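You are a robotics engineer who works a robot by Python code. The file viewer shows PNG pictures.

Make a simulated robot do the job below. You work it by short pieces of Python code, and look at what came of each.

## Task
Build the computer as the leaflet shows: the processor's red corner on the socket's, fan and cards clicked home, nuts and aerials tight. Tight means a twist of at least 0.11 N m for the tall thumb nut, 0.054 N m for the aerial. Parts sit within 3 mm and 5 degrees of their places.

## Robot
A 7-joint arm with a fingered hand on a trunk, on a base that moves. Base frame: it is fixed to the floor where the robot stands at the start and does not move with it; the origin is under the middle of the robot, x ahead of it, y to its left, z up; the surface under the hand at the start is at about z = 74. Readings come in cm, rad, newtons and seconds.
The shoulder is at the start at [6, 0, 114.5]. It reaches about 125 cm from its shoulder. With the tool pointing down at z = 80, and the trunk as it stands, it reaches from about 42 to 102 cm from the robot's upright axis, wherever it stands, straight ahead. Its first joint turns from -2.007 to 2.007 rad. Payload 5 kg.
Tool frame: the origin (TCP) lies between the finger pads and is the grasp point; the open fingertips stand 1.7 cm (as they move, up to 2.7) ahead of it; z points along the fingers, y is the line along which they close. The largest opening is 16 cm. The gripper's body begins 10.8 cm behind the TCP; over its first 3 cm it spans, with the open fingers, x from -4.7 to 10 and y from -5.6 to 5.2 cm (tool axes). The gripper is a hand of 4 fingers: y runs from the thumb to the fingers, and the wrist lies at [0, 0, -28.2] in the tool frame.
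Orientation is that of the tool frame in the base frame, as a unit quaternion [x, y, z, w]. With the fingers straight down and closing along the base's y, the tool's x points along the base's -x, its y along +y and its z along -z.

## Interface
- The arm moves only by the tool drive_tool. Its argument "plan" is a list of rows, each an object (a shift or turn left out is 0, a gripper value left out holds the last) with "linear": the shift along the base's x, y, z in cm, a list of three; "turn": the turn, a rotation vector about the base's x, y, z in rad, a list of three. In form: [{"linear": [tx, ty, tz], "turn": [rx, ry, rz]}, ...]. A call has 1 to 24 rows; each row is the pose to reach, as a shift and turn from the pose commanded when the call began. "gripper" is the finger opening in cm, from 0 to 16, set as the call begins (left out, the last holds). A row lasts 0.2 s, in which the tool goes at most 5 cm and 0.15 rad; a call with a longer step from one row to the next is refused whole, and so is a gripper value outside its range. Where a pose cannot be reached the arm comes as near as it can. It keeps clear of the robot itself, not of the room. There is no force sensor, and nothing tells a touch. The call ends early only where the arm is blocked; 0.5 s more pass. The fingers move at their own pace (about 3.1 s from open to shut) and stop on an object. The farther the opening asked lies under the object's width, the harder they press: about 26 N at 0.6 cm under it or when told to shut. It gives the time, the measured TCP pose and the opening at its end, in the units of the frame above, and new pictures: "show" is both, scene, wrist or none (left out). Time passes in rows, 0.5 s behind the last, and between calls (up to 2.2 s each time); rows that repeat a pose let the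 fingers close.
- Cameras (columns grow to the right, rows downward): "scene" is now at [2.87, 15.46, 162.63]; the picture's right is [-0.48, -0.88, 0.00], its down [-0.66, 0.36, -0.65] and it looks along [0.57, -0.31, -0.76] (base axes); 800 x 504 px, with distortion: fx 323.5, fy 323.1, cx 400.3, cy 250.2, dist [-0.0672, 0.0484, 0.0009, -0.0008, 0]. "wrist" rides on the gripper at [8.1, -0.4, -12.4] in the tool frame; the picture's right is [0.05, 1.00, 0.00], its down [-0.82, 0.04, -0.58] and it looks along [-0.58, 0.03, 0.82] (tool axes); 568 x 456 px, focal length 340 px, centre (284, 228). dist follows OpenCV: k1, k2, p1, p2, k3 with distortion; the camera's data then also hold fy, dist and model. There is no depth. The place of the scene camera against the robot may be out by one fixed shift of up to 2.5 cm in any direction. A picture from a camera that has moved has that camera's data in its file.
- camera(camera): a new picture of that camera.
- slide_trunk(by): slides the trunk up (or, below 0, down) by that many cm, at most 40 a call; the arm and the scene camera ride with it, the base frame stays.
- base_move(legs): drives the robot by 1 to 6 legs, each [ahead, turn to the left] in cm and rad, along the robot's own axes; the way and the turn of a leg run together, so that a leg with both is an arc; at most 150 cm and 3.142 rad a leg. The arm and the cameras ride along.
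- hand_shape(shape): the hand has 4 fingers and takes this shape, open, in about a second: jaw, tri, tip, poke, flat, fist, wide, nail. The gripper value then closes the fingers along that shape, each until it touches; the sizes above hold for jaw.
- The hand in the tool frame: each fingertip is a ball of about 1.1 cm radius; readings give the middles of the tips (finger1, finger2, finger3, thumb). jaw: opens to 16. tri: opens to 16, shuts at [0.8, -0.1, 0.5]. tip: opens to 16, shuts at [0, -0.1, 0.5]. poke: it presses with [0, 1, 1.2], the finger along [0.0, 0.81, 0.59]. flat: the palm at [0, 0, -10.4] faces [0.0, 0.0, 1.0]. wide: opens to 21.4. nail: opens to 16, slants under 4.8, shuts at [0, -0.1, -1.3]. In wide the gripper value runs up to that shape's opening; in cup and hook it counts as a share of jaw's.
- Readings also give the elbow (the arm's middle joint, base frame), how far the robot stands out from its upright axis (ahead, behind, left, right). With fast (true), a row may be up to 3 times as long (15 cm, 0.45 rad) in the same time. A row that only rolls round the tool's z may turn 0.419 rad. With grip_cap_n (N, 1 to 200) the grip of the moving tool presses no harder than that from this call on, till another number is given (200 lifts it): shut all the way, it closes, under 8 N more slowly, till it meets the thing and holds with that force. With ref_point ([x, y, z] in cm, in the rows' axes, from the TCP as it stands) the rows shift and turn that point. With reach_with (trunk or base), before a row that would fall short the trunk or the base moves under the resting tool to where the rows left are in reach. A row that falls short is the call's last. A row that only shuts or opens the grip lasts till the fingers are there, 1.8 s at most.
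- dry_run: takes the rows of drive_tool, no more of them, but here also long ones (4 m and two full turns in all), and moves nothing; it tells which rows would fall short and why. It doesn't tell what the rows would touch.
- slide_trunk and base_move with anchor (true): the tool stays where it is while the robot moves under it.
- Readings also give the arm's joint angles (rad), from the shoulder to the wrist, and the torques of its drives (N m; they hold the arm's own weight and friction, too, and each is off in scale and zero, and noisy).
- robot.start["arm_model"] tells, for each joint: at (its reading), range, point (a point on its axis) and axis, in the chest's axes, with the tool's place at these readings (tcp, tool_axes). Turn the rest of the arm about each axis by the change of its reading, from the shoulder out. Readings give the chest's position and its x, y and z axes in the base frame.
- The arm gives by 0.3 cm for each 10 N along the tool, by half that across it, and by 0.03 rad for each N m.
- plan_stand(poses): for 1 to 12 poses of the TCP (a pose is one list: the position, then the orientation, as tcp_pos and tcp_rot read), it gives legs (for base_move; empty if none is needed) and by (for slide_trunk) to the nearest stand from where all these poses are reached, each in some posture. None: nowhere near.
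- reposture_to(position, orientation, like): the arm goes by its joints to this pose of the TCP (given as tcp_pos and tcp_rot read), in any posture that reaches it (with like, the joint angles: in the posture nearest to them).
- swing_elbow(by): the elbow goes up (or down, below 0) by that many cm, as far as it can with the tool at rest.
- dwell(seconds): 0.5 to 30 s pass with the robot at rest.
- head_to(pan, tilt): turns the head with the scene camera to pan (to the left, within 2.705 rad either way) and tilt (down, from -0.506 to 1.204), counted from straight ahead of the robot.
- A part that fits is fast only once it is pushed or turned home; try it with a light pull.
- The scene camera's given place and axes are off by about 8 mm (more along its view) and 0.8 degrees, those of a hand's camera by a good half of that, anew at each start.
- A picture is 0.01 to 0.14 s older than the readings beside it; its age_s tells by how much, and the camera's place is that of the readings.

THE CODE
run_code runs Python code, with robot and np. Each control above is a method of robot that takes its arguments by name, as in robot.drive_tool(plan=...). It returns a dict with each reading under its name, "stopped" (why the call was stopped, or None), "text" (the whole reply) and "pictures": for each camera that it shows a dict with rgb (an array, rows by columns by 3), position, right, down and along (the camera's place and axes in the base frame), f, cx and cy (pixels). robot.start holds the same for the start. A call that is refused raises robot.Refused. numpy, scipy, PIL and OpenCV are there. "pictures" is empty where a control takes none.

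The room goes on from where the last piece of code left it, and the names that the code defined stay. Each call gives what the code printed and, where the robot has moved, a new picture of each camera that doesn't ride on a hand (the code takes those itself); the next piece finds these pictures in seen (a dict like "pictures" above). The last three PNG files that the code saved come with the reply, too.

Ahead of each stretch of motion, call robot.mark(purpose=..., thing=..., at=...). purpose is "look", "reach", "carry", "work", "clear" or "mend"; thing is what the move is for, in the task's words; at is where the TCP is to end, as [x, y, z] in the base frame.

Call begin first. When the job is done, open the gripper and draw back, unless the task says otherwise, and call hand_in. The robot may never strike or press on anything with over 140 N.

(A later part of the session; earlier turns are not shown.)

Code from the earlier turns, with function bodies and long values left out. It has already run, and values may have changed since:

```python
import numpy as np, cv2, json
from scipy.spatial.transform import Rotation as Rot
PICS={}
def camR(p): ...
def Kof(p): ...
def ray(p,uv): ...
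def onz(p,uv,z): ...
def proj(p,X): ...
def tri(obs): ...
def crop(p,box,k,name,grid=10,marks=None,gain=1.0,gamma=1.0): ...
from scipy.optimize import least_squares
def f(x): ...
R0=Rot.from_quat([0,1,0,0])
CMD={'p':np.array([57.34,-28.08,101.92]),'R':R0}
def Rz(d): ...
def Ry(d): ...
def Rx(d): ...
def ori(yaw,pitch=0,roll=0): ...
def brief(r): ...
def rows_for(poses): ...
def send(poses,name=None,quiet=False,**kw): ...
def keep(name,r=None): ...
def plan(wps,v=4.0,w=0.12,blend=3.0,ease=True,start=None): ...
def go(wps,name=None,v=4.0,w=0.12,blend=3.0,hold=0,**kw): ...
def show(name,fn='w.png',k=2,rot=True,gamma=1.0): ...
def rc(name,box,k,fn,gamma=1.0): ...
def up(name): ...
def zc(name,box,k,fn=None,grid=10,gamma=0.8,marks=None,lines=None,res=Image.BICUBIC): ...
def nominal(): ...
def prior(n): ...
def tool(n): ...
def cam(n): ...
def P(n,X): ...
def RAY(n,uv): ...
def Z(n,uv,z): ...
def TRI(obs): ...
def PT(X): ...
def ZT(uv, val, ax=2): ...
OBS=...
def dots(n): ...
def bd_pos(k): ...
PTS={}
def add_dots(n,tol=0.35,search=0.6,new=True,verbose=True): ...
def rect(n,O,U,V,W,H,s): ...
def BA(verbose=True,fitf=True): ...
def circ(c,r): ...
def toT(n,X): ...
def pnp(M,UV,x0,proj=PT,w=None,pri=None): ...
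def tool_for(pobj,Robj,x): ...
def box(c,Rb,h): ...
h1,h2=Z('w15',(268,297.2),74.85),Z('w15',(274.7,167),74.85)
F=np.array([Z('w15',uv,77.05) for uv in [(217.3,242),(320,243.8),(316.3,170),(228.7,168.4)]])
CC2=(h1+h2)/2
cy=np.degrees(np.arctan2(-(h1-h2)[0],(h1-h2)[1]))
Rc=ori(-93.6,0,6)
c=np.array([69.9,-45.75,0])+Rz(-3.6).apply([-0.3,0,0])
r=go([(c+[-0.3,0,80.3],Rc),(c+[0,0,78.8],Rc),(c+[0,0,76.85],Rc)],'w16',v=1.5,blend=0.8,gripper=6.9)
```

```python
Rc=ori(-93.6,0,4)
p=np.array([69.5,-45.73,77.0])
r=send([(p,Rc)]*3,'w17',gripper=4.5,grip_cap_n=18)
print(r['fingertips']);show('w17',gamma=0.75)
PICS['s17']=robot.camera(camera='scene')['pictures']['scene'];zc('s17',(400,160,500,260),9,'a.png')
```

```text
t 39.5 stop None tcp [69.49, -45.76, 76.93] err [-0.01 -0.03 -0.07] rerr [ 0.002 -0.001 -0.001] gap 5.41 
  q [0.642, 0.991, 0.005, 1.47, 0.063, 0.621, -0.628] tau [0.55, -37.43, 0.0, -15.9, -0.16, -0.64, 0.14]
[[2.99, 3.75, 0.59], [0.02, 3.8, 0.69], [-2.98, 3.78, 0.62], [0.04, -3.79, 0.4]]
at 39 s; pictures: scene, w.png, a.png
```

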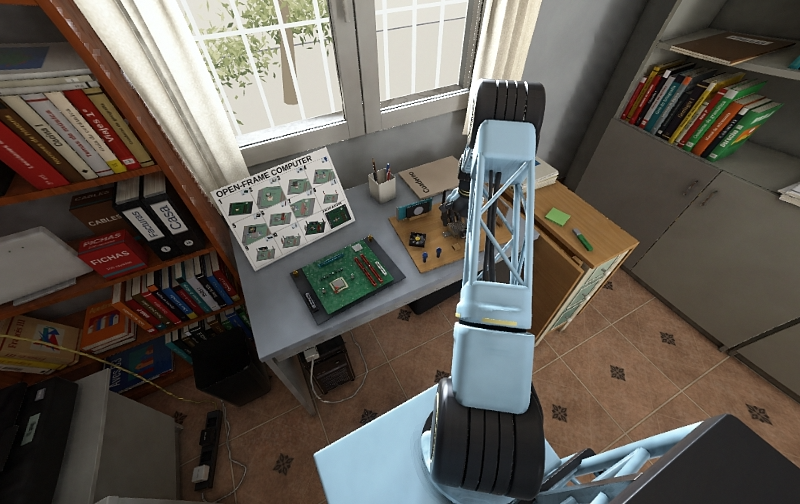

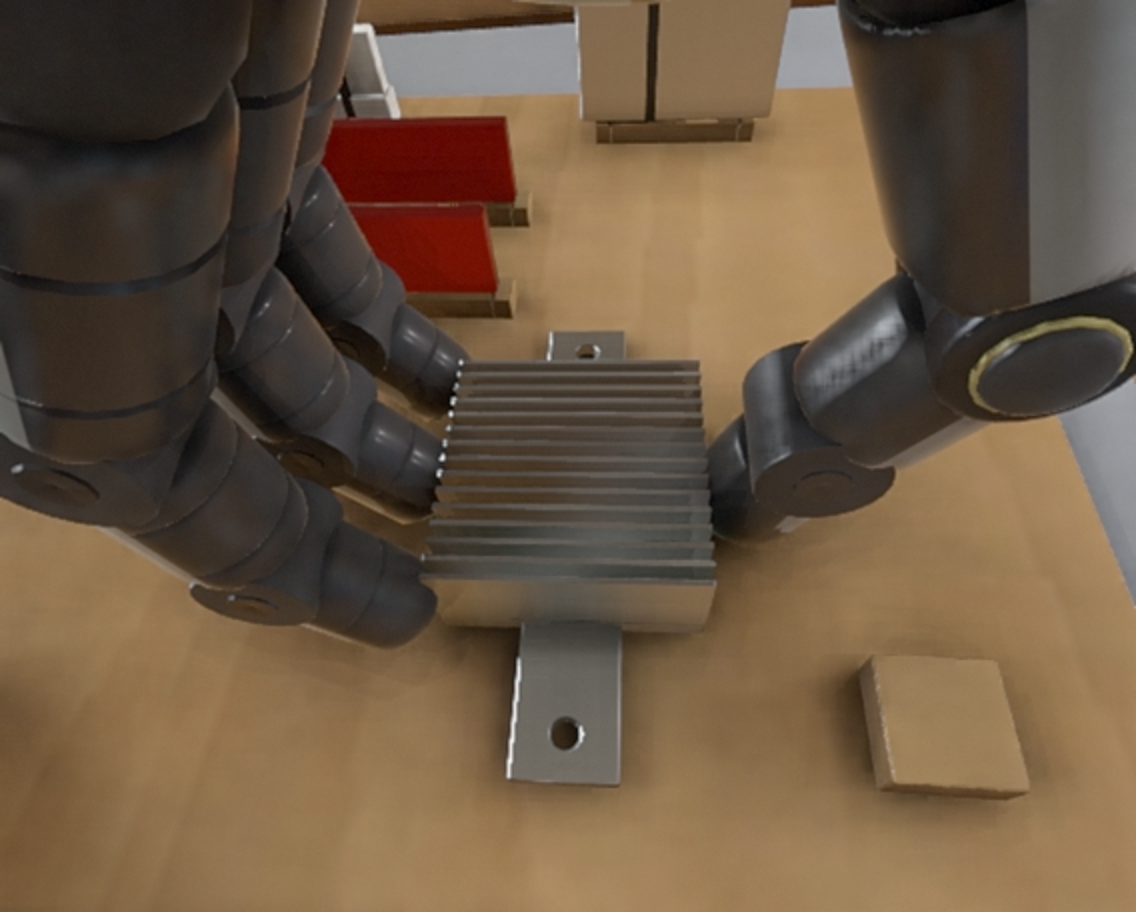

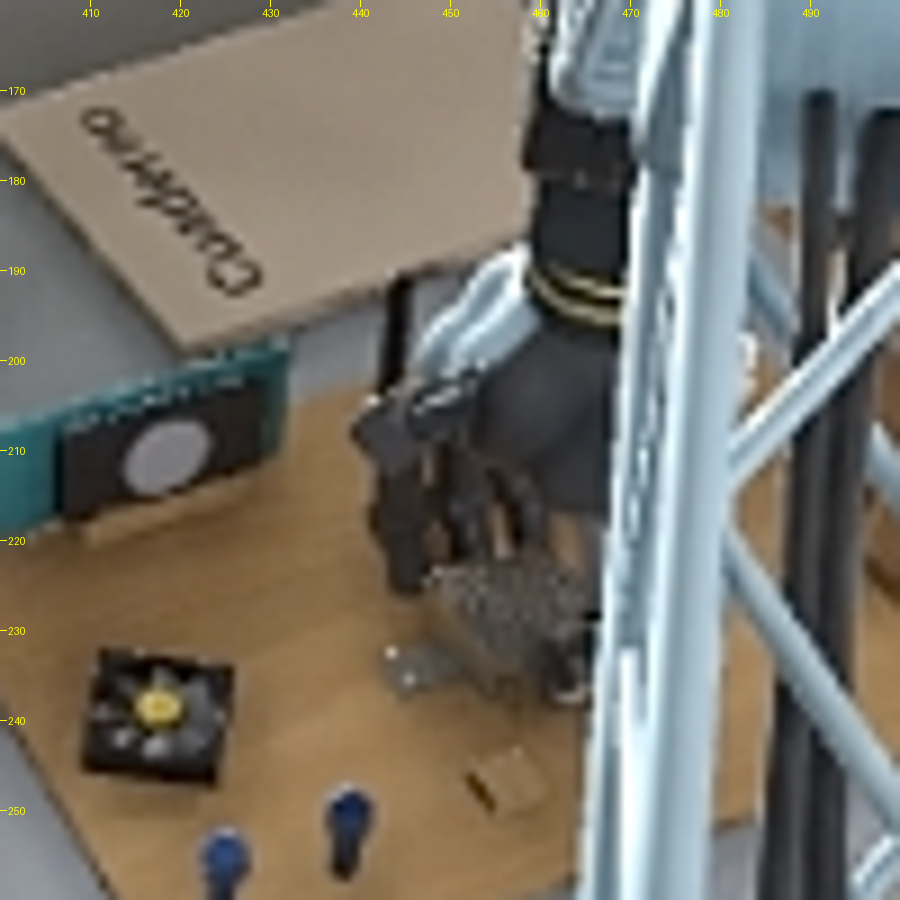

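```python
robot.mark(purpose='carry',thing='cooler',at=[66.8,3.9,79.1])
Rc2=ori(-84.6,0,4)
r=go([([68.8,-45.5,82],Rc),([68,-38,86],Rc),([66.8,-2,85],Rc2),([66.8,3.9,82.3],Rc2)],'w18',v=3.2,blend=2.5)
print(r['fingertips']);show('w18',gamma=0.75)
add_dots('w18');BA()
zc('w18',(195,150,375,410),5,'a.png',gamma=0.8)
```

```text
t 43.9 stop None tcp [66.87, 3.93, 82.3] err [0.07 0.03 0.  ] rerr [-0.002 -0.003 -0.005] gap 5.35 
  q [-0.105, 0.695, -0.049, 2.004, 0.08, 0.375, -0.096] tau [0.65, -29.72, -1.09, -12.34, -0.19, -0.85, 0.12]
[[2.98, 3.71, 0.58], [0.04, 3.7, 0.6], [-3.07, 3.77, 0.61], [0.01, -3.92, 0.33]]
w18 dots 31 matched 26 off [-0.023  0.016]
mount [  8.39   -0.17  -12.538] d [ 0.252  0.137 -0.037] sd [0.033 0.032 0.158] rot [-0.015  0.001 -0.008] sd [0.001 0.001 0.001] f 340.27 zb 75.793 0.162 med px 0.1 n 482
pose corr rms [0.031 0.035 0.025 0.001 0.001 0.001]
bad [('studRt', 'w1', np.float64(1.7))]
at 44 s; pictures: scene, w.png, a.png
```

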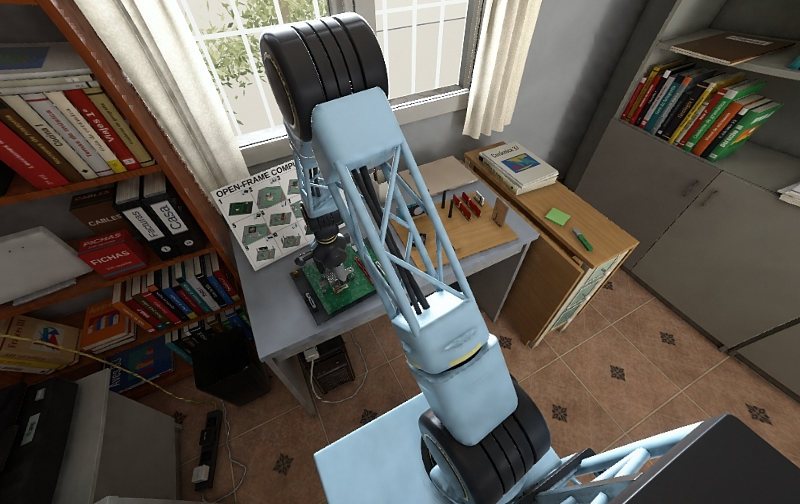

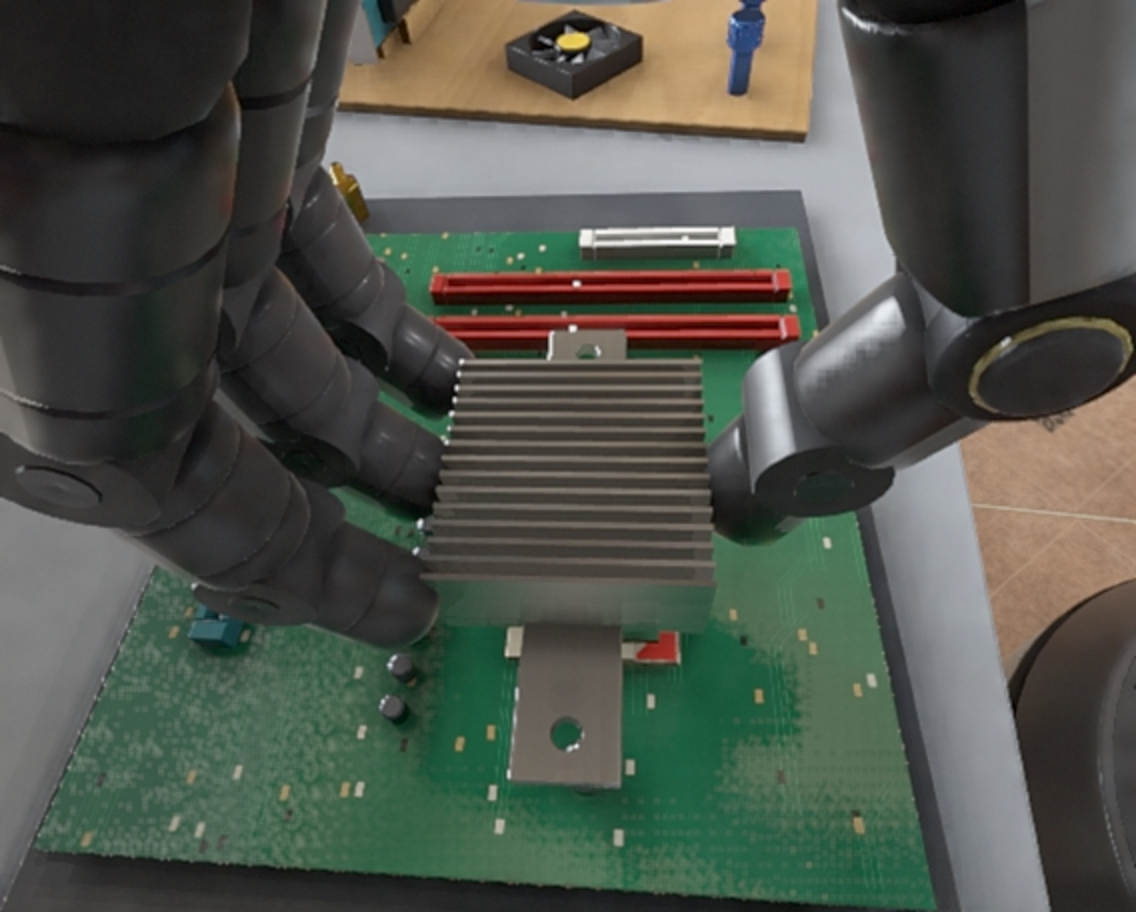

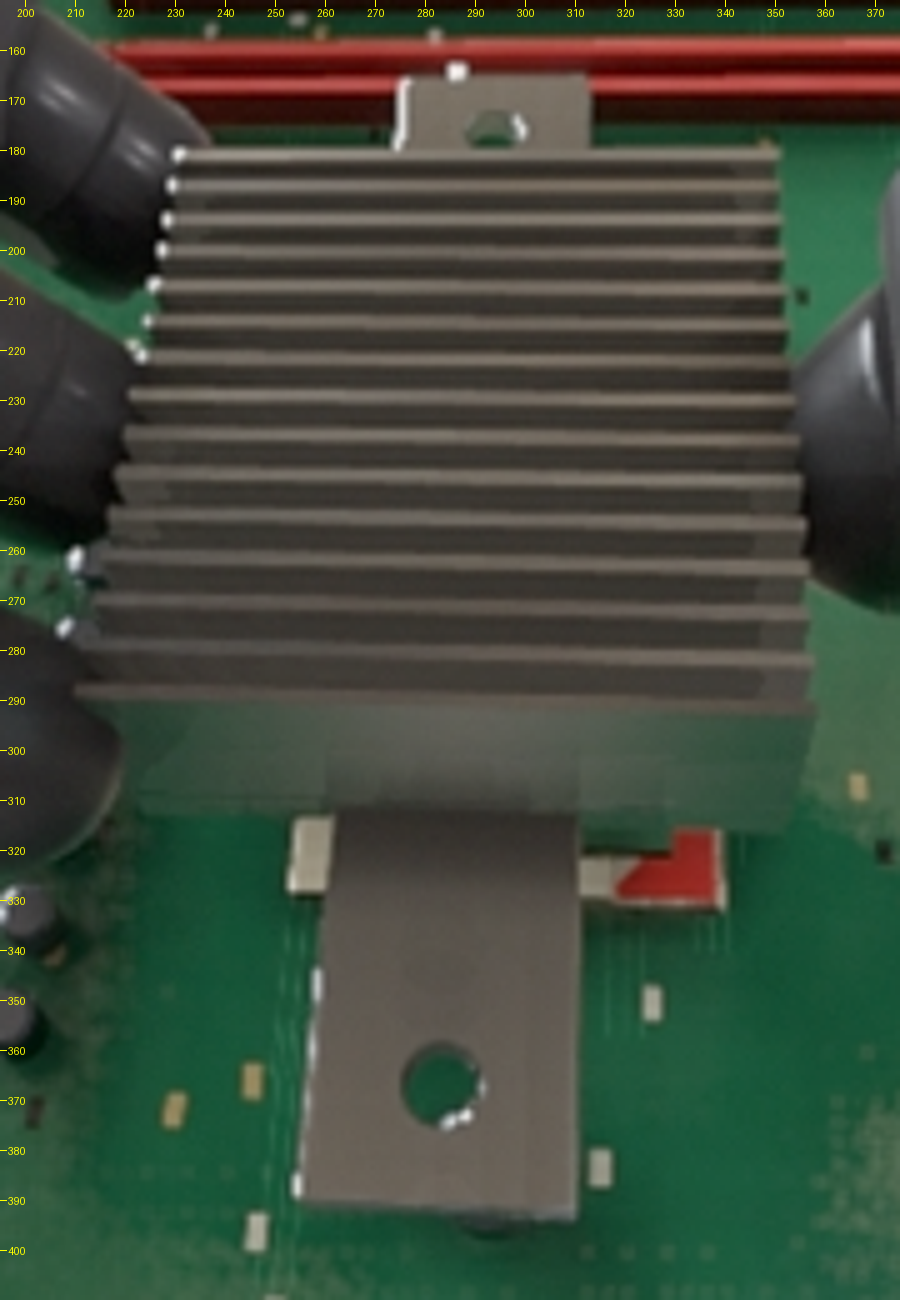

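```python
CM=[(5.21,0,0),(-5.21,0,0),(2.86,2.93,-2.2),(2.86,-2.93,-2.2),(-2.86,-2.93,-2.2),(-2.86,2.93,-2.2),(6.1,1.1,0),(6.1,-1.1,0),(-6.1,1.1,0),(-6.1,-1.1,0)]
UV=[(283.2,366.8),(293.7,176.0),(210,288.2),(358,291.8),(351,180.7),(230.3,180.7),(253.8,390.3),(310.6,393.2),(275.3,165),(313,165)]
xc=pnp(CM,UV,[0,0,2,0,0,0]);print(PT(Rot.from_rotvec(xc[3:]).apply(CM)+xc[:3])-UV)
t,R=tool('w18');print(t,CMD['p'],(R*CMD['R'].inv()).as_rotvec())
W=t+R.apply(Rot.from_rotvec(xc[3:]).apply(CM[:2])+xc[:3]);print(W,(R*Rot.from_rotvec(xc[3:])*R0.inv()).as_euler('ZYX',degrees=True))
print(Z('w18',UV[0],W[0,2]),Z('w18',UV[1],W[1,2]))
for k in ['studLs','studLt','studRs','studRt']: print(k,PTS[k])
SK=np.mean([PTS[f'sk{i}'] for i in (1,2,3,4)],0);print(SK,SK+Rz(5.4).apply([0,5.21,0]),SK-Rz(5.4).apply([0,5.21,0]))
```

```text
pos [ 0.055 -0.018  1.954] rot deg [ 4.165 -0.089 -0.13 ] sd [0.011 0.007 0.02 ] [0.254 0.154 0.072] res 1.15
[[-0.029  0.203]
 [-0.119  0.22 ]
 [-0.805  0.355]
 [ 1.152  0.405]
 [-0.034 -0.246]
 [-0.162  0.227]
 [ 0.091 -0.566]
 [-0.373 -0.631]
 [ 0.377  0.234]
 [-0.123 -0.06 ]]
[66.907  3.997 82.282] [66.8  3.9 82.3] [-0.002 -0.002 -0.003]
[[66.539  9.245 80.31 ]
 [67.508 -1.13  80.354]] [-84.662  -0.242  -0.091]
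[66.539  9.237 80.31 ] [67.504 -1.147 80.354]
studLs [66.314  9.124 76.64 ]
studLt [66.31   9.112 77.973]
studRs [67.259 -1.246 76.676]
studRt [67.244 -1.186 78.05 ]
[66.78   3.922 76.054] [66.29   9.109 76.054] [67.27  -1.265 76.054]
at 44 s; pictures: none, as the robot has not moved
```

```python
p=CMD['p']+[-0.2,-0.1,-1.65]
r=go([(p,Rc2)],'w19',v=0.8)
add_dots('w19');BA()
t,R=tool('w19');print(t,CMD['p'],(R*CMD['R'].inv()).as_rotvec())
W=t+R.apply(Rot.from_rotvec(xc[3:]).apply(CM[:2])+xc[:3]);print(W)
zc('w19',(245,335,325,405),12,'a.png',gamma=0.7,marks=P('w19',[PTS['studLt']]))
```

```text
t 45.0 stop None tcp [66.78, 3.74, 80.69] err [ 0.18 -0.06  0.04] rerr [-0.002 -0.002 -0.004] gap 5.35 
  q [-0.096, 0.719, -0.042, 2.005, 0.082, 0.347, -0.103] tau [0.11, -29.62, -0.81, -11.91, -0.21, -0.84, 0.19]
w19 dots 32 matched 26 off [-0.054 -0.048]
mount [  8.389  -0.171 -12.482] d [0.246 0.136 0.016] sd [0.032 0.032 0.152] rot [-0.015  0.001 -0.008] sd [0.001 0.001 0.001] f 340.27 zb 75.728 0.155 med px 0.11 n 510
pose corr rms [0.033 0.034 0.026 0.001 0.001 0.001]
bad [('studRt', 'w1', np.float64(1.7))]
[66.73   3.767 80.71 ] [66.6   3.8  80.65] [-0.001 -0.001 -0.003]
[[66.358  9.018 78.744]
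 [67.331 -1.357 78.775]]
at 45 s; pictures: scene, a.png
```

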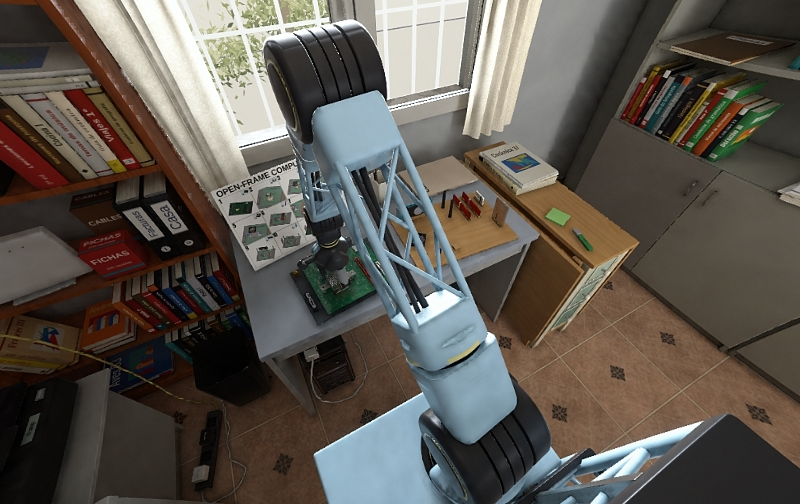

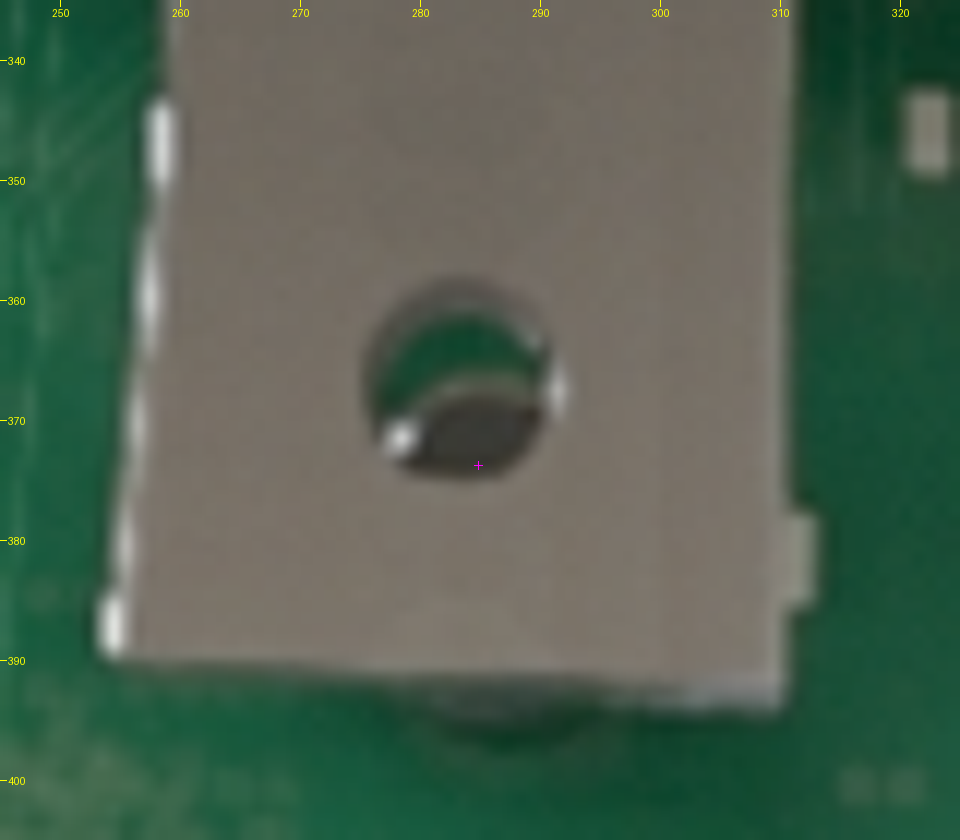

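```python
p=CMD['p']+[-0.05,0.09,0]
r=send([(p+[0,0,-dz],Rc2) for dz in (0.1,0.35,0.65,1.0,1.35,1.65,1.85)],'w20')
add_dots('w20');BA()
t,R=tool('w20');print(t,CMD['p'],(R*CMD['R'].inv()).as_rotvec(),r['fingertips'])
zc('w20',(195,150,375,410),5,'a.png',gamma=0.8,marks=P('w20',[PTS['studLt'],PTS['studRt']]))
```

```text
t 46.6 stop None tcp [66.54, 3.75, 79.09] err [-0.01 -0.14  0.29] rerr [-0.002 -0.002 -0.004] gap 5.35 
  q [-0.094, 0.749, -0.038, 2.002, 0.084, 0.321, -0.103] tau [0.05, -27.34, -0.75, -10.23, -0.19, -0.91, 0.21]
w20 dots 29 matched 25 off [0.085 0.036]
mount [  8.397  -0.167 -12.551] d [ 0.247  0.136 -0.054] sd [0.032 0.031 0.148] rot [-0.015  0.001 -0.009] sd [0.001 0.001 0.001] f 340.27 zb 75.798 0.151 med px 0.11 n 536
pose corr rms [0.037 0.034 0.026 0.001 0.001 0.001]
bad [('studRt', 'w1', np.float64(1.7))]
[66.628  3.87  79.1  ] [66.55  3.89 78.8 ] [-0.001 -0.001 -0.003] [[2.98, 3.71, 0.58], [0.04, 3.7, 0.6], [-3.07, 3.77, 0.61], [0.01, -3.92, 0.33]]
at 47 s; pictures: scene, a.png
```

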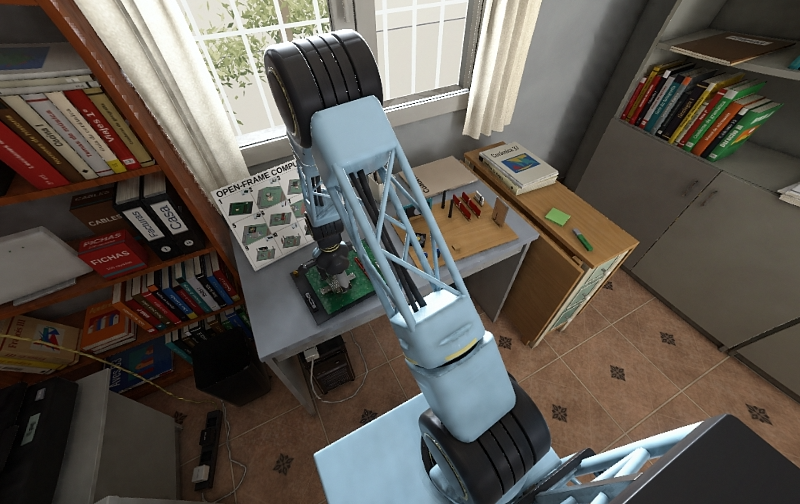

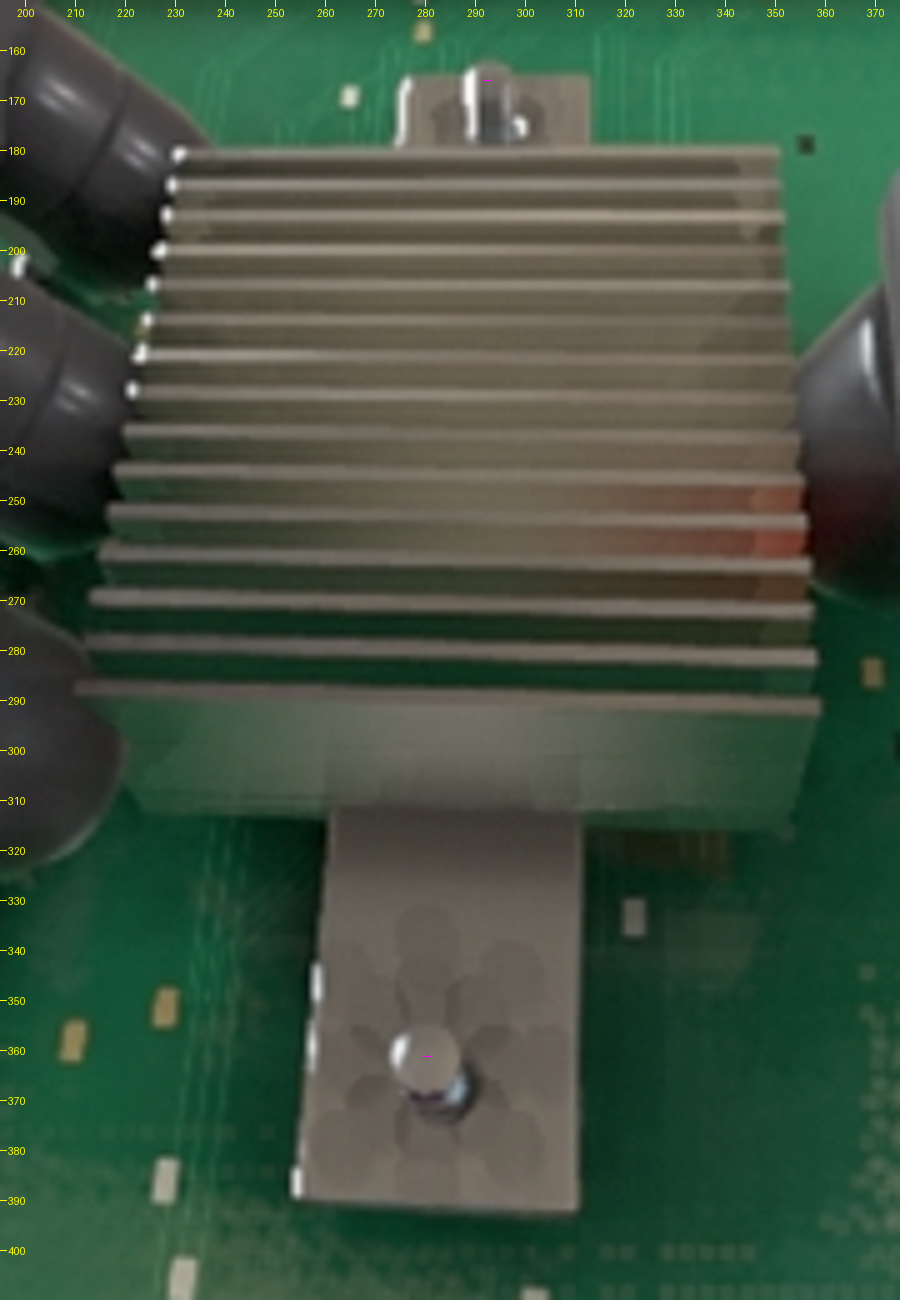

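```python
robot.mark(purpose='clear',thing='cooler',at=[66.6,3.5,84])
p=CMD['p'].copy()
r=send([(p+[0,0,0.25],Rc2),(p+[0,0,0.3],Rc2),(p+[0,0,0.6],Rc2),(p+[0,0,1.8],Rc2),(p+[0,0,3.8],Rc2),(p+[0,-0.5,5.5],Rc2)],'w21',gripper=7.4)
show('w21','a.png',gamma=0.75)
print(robot.dry_run(plan=rows_for([(np.array([64,-12,86.]),ori(-25)),(np.array([62.6,-26.9,83.]),ori(35))]))['text'])
robot.mark(purpose='reach',thing='thumb nut',at=[62.6,-26.9,78.6])
r=go([([64,-14,86],ori(-22)),([62.6,-26.9,83],ori(35))],'w22',w=0.135,gripper=3.6)
print(r['fingertips']);show('w22',gamma=0.75)
```

```text
t 48.3 stop None tcp [66.71, 3.55, 84.28] err [ 0.16  0.16 -0.02] rerr [-0.    -0.004 -0.001] gap 7.35 
  q [-0.094, 0.654, -0.047, 2.016, 0.075, 0.401, -0.103] tau [0.28, -27.9, -1.29, -12.47, -0.24, -0.7, 0.19]
every row is in reach
fingertips at the last pose, as now bent (base frame): [[57.4, -24.7, 82.4], [59.9, -23.0, 82.4], [62.4, -21.3, 82.4], [65.5, -31.0, 82.6]]
t 52.0 stop None tcp [62.59, -26.74, 82.94] err [-0.01  0.16 -0.06] rerr [0.003 0.003 0.003] gap 3.57 
  q [0.822, 0.787, 0.489, 1.902, -0.618, 0.609, -2.117] tau [0.16, -29.41, 7.76, -12.5, -0.27, -0.52, 0.27]
[[3.03, 2.83, 0.8], [0.01, 2.86, 0.63], [-3.06, 2.91, 0.63], [-0.12, -3.01, 0.37]]
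at 52 s; pictures: scene, a.png, w.png
```

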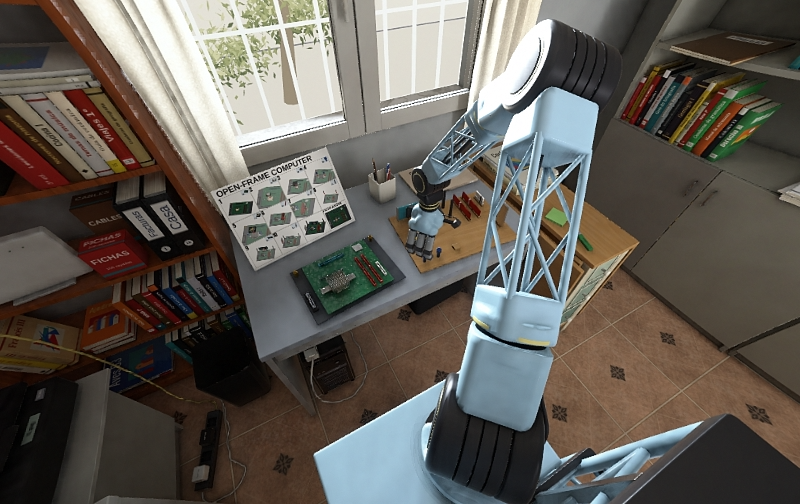

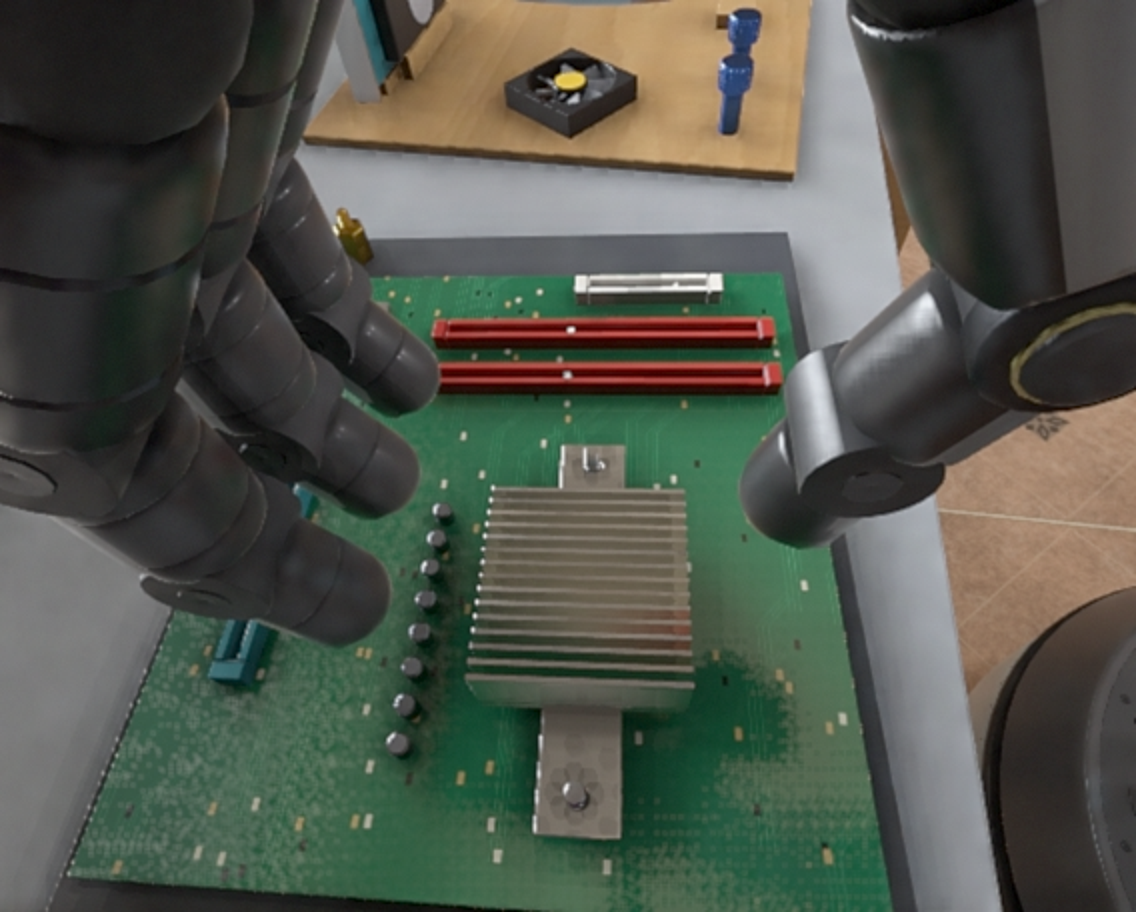

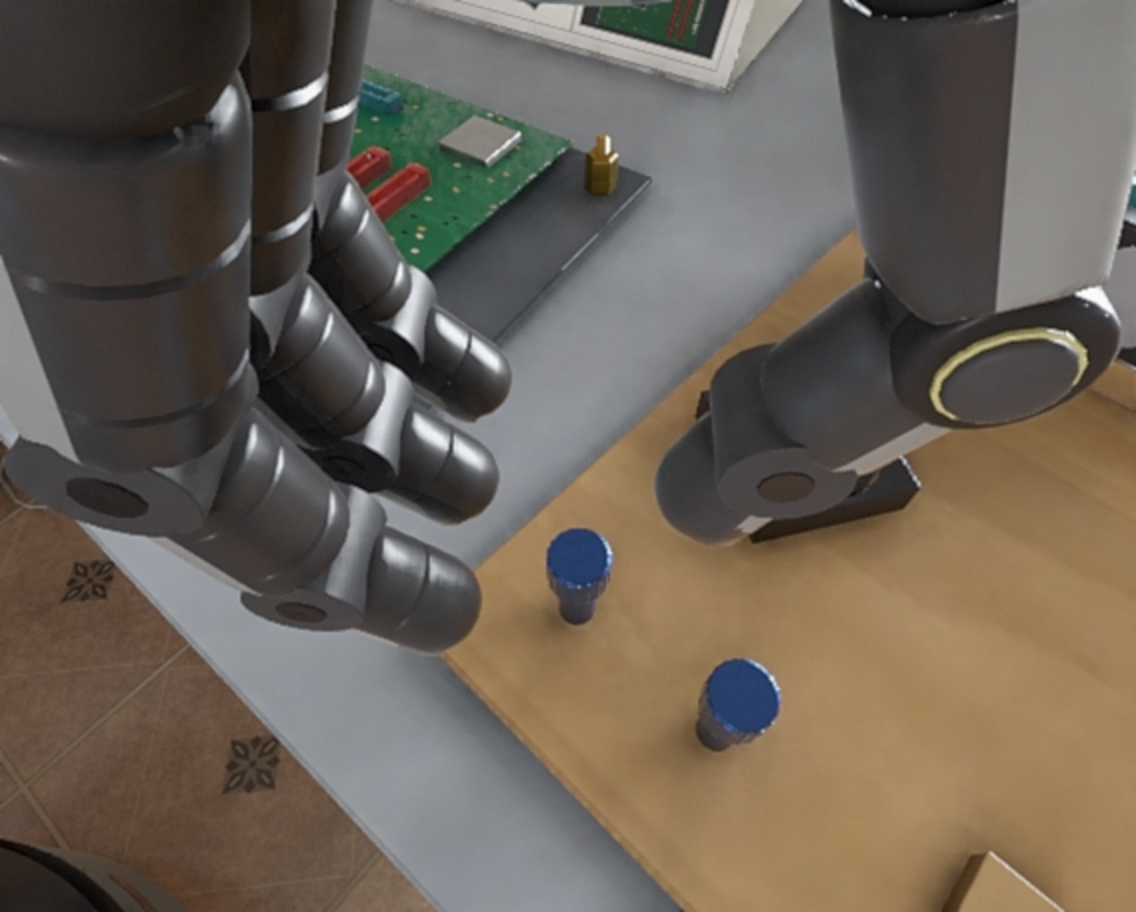

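```python
from scipy.spatial import ConvexHull
add_dots('w21');add_dots('w22',search=0.5)
OBS['hub']['w21']=(285.3,40.5);OBS['hub']['w18']=(286.5,21);OBS['trayBL']['w22']=(219.5,326.5)
OBS['frameTR']={'w22':(326,90.5),'w0':(213.8,185.8),'w8':(182,117.3)};OBS['pcbTR']={'w22':(286.5,72),'w0':(184,186.3),'w1':(394.7,211)}
BA()
def sdist(pts,poly):
    h=ConvexHull(poly);return (pts@h.equations[:,:2].T+h.equations[:,2]).max(1)
TH=np.linspace(0,2*np.pi,48,endpoint=False)
def cyl(c,r,z0,z1,R=None):
    L=np.array([(r*np.cos(t),r*np.sin(t),z) for z in (z0,z1) for t in TH])
    return np.array(c)+(L if R is None else R.apply(L))
def contour(score,box,thr=0,k=4,seed=None):
    x0,y0,x1,y1=[int(v) for v in box];x0=max(x0,0);y0=max(y0,0);x1=min(x1,568);y1=min(y1,456)
    s=cv2.resize(score[y0:y1,x0:x1].astype(np.float32),None,fx=k,fy=k,interpolation=cv2.INTER_CUBIC)
    m=(s>thr).astype(np.uint8);cs,_=cv2.findContours(m,cv2.RETR_EXTERNAL,cv2.CHAIN_APPROX_NONE)
    c=max(cs,key=cv2.contourArea).reshape(-1,2).astype(float)
    ok=(c[:,0]>0)&(c[:,1]>0)&(c[:,0]<m.shape[1]-1)&(c[:,1]<m.shape[0]-1)
    return (c[ok][::3]+.5)/k+[x0,y0]
def blue(n):
    a=up(n).astype(float);return a[...,2]-a[...,0]
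def nutparts(c,d,R=None): return [cyl(c,d[0],d[2]-d[3],d[2],R),cyl(c,d[1],0,d[2]-d[3],R)]
def nutcont(n,c,d,pad=5):
    uv=P(n,np.vstack(nutparts(c,d)));b=np.r_[uv.min(0)-pad,uv.max(0)+pad];return contour(blue(n),b,-22)
D0=np.array([0.85,0.52,3.9,1.3]);cA=np.array([62.63,-26.9,74.45]);cB=np.array([62.2,-32.35,74.45])
data=[(n,0,nutcont(n,cA,D0)) for n in ['w0','w3','w4','w22']]+[(n,1,nutcont(n,cB,D0)) for n in ['w0','w3','w4','w22','w7']]+[('w21',0,nutcont('w21',cA,D0,2)),('w21',1,nutcont('w21',cB,D0,2))]
def f(x):
    out=[]
    for n,i,c in data:
        cc=np.r_[x[2*i:2*i+2],x[4]];out.append(np.min([sdist(c,P(n,q)) for q in nutparts(cc,x[5:9])],0))
    return np.concatenate(out)
r_=least_squares(f,np.r_[cA[:2],cB[:2],74.45,D0],loss='cauchy',f_scale=0.5);print(r_.x,np.median(np.abs(r_.fun)))
cA=np.r_[r_.x[:2],r_.x[4]];cB=np.r_[r_.x[2:4],r_.x[4]];ND=r_.x[5:9]
def hulls(n,parts,proj=None):
    out=[]
    for q in parts:
        uv=P(n,q) if proj is None else proj(q);h=ConvexHull(uv).vertices;out.append(uv[np.r_[h,h[0]]])
    return out
zc('w22',(255,250,405,390),7,'a.png',lines=hulls('w22',nutparts(cA,ND)+nutparts(cB,ND)))
zc('w22',(200,200,400,335),6,'b.png',gamma=0.6,lines=[circ(PICS['w22']['tips'][i],r) for i,r in [(0,1.1),(1,1.1),(3,1.3)]])
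print(tool('w22')[0],CMD['p'])
```

```text
w21 dots 37 matched 34 off [-0.014 -0.114]
w22 dots 9 matched 7 off [0.236 0.092]
mount [  8.396  -0.168 -12.573] d [ 0.246  0.146 -0.073] sd [0.031 0.031 0.144] rot [-0.015  0.001 -0.008] sd [0.001 0.001 0.001] f 340.23 zb 75.815 0.148 med px 0.11 n 589
pose corr rms [0.036 0.042 0.026 0.001 0.001 0.001]
bad [('trayBL', 'w3', np.float64(16.1)), ('trayBL', 'w0', np.float64(9.6)), ('studRt', 'w1', np.float64(1.7))]
[ 62.752 -26.863  62.304 -32.373  74.551   0.902   0.55    3.774   1.137] 0.3769499593031327
[ 62.683 -26.813  82.967] [ 62.6 -26.9  83. ]
at 52 s; pictures: a.png, b.png
```

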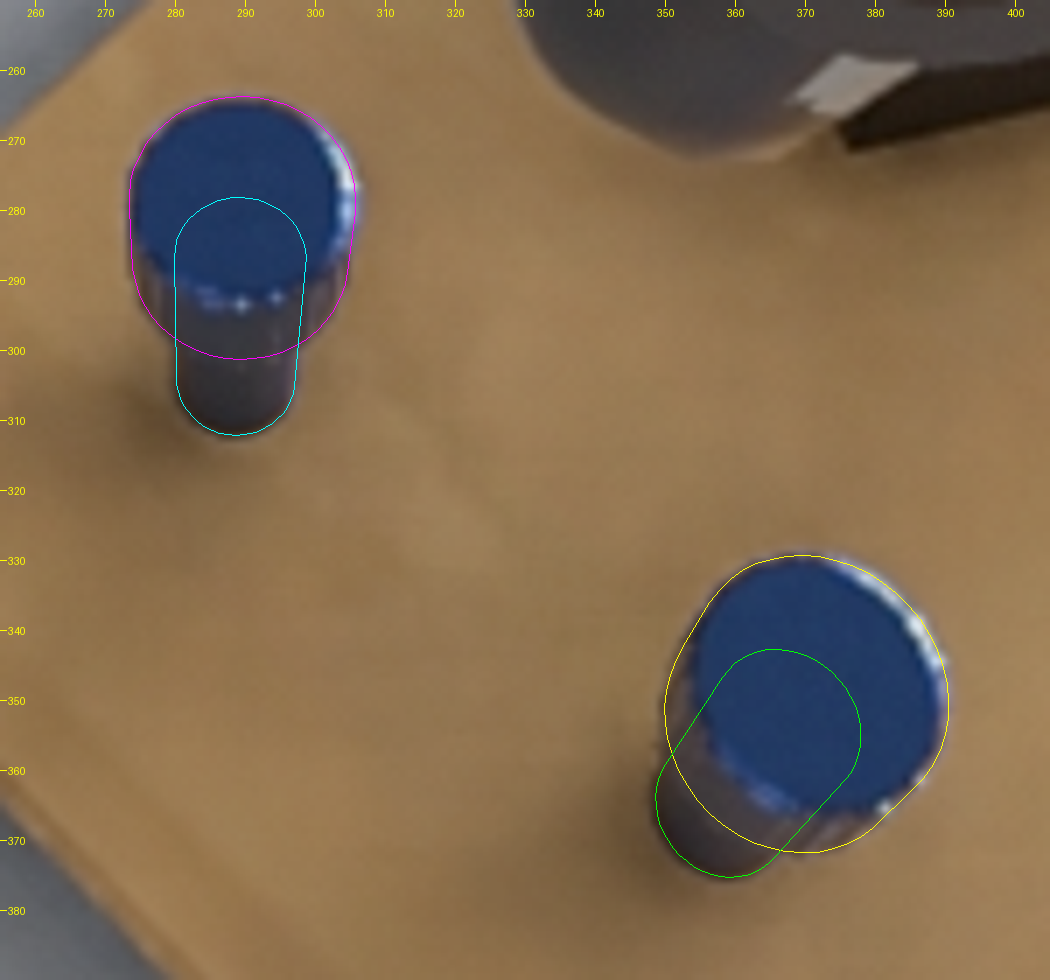

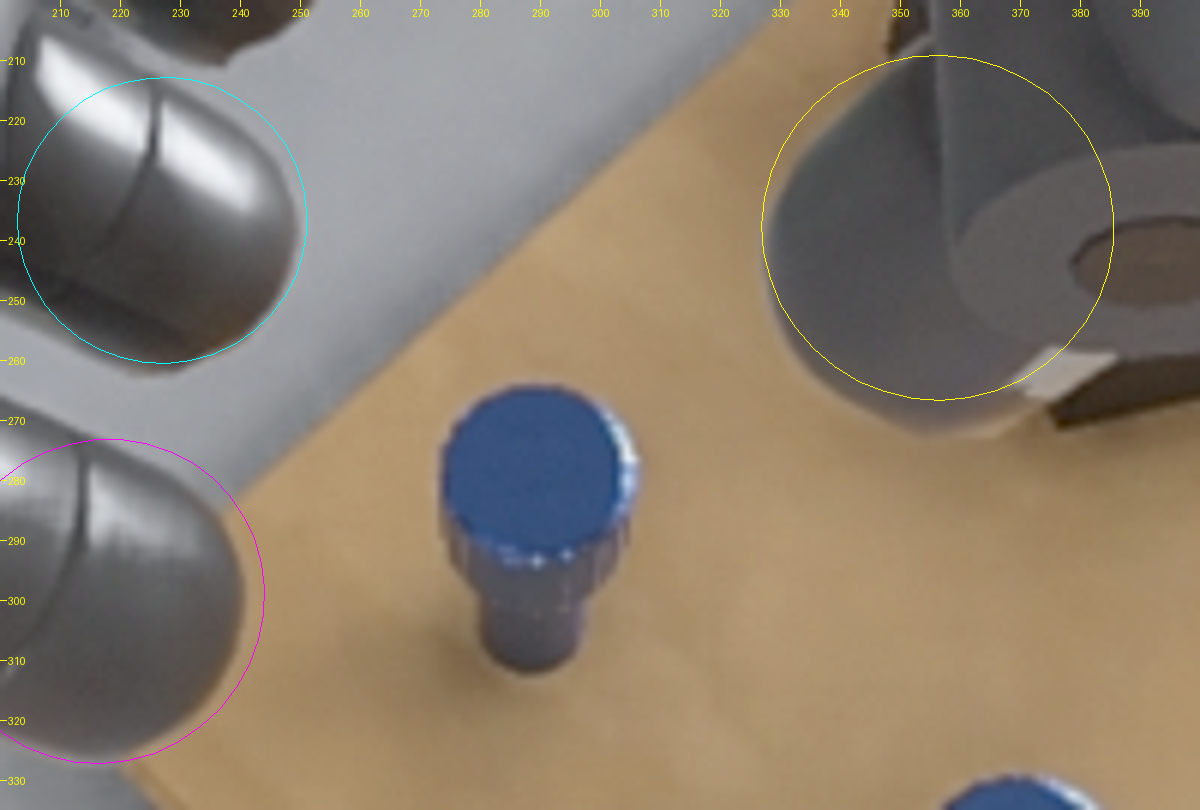

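```python
OBS['trayBL'].pop('w22')
def nutfit(n,c0,pad=8,free_z=False):
    c=nutcont(n,c0,ND,pad)
    def f(x): return np.min([sdist(c,P(n,q)) for q in nutparts(np.r_[x[:2],x[2] if free_z else c0[2]],ND)],0)
    r=least_squares(f,c0[:3 if free_z else 2],loss='cauchy',f_scale=0.6);return r.x,np.median(np.abs(r.fun))
Rn=ori(35)
r=go([([62.68,-26.93,78.55],Rn)],'w23',v=1.3,gripper=3.0)
x,e=nutfit('w23',cA);print(x,e,toT('w23',np.r_[x,78.3]),r['fingertips'])
zc('w23',(200,170,400,335),6,'a.png',gamma=0.7,lines=hulls('w23',nutparts(np.r_[x,cA[2]],ND)))
```

```text
t 53.3 stop None tcp [62.81, -26.87, 78.6] err [0.13 0.06 0.05] rerr [0.001 0.003 0.   ] gap 3.03 
  q [0.785, 0.853, 0.438, 1.892, -0.66, 0.548, -2.082] tau [0.03, -30.88, 7.02, -11.3, -0.27, -0.57, 0.21]
[ 62.833 -26.885] 0.26952065678949566 [-0.074  0.023  0.281] [[2.95, 2.65, 0.55], [-0.09, 2.58, 0.67], [-2.97, 2.58, 0.62], [-0.01, -2.71, 0.41]]
at 53 s; pictures: scene, a.png
```

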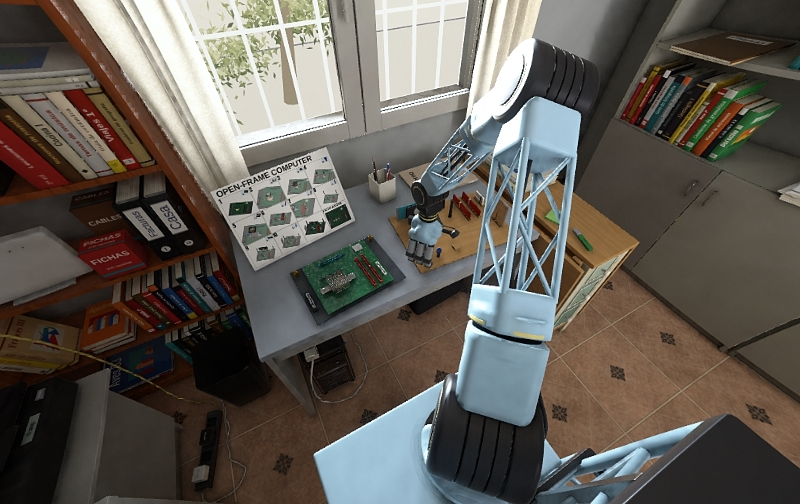

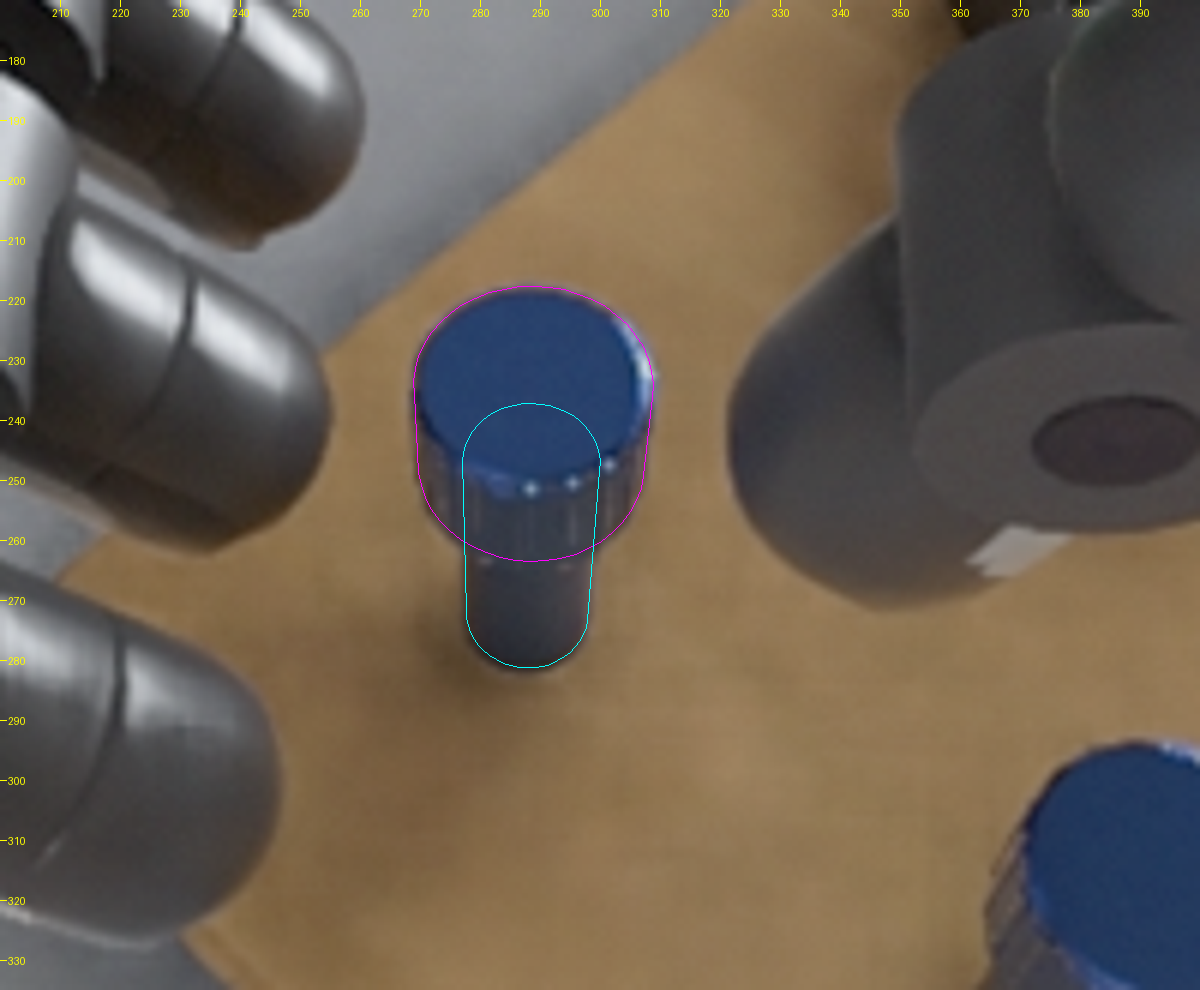

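```python
p=CMD['p']+[0,0,-0.17]
r=send([(p,Rn)]*4,'w24',gripper=0.8,grip_cap_n=10);print(r['fingertips'])
zc('w24',(200,170,400,335),5,'a.png',gamma=0.7)
if 1.2<r['finger_gap']<2.1:
    robot.mark(purpose='carry',thing='thumb nut',at=[66.3,9.1,81.8])
    r=go([(p+[0,0,4.5],Rn)],'w25',v=1.8);print(r['fingertips'])
    zc('w25',(200,170,400,335),5,'b.png',gamma=0.7)
```

```text
t 54.6 stop None tcp [62.62, -27.0, 78.46] err [-0.06 -0.07  0.08] rerr [ 0.001  0.003 -0.003] gap 1.27 
  q [0.784, 0.855, 0.436, 1.89, -0.66, 0.546, -2.08] tau [0.17, -30.57, 7.41, -11.41, -0.25, -0.55, 0.13]
[[3.02, 1.15, 0.51], [0.01, 1.96, 0.71], [-3.06, 1.41, 0.6], [-0.02, -1.65, 0.29]]
t 55.8 stop None tcp [62.74, -26.92, 82.93] err [0.06 0.01 0.05] rerr [ 0.001  0.003 -0.003] gap 1.2 
  q [0.819, 0.787, 0.487, 1.902, -0.618, 0.607, -2.114] tau [0.37, -30.17, 8.03, -12.7, -0.18, -0.46, 0.14]
[[3.08, 1.09, 0.5], [0.01, 1.96, 0.71], [-3.01, 1.31, 0.34], [-0.02, -1.65, 0.29]]
at 56 s; pictures: scene, a.png, b.png
```

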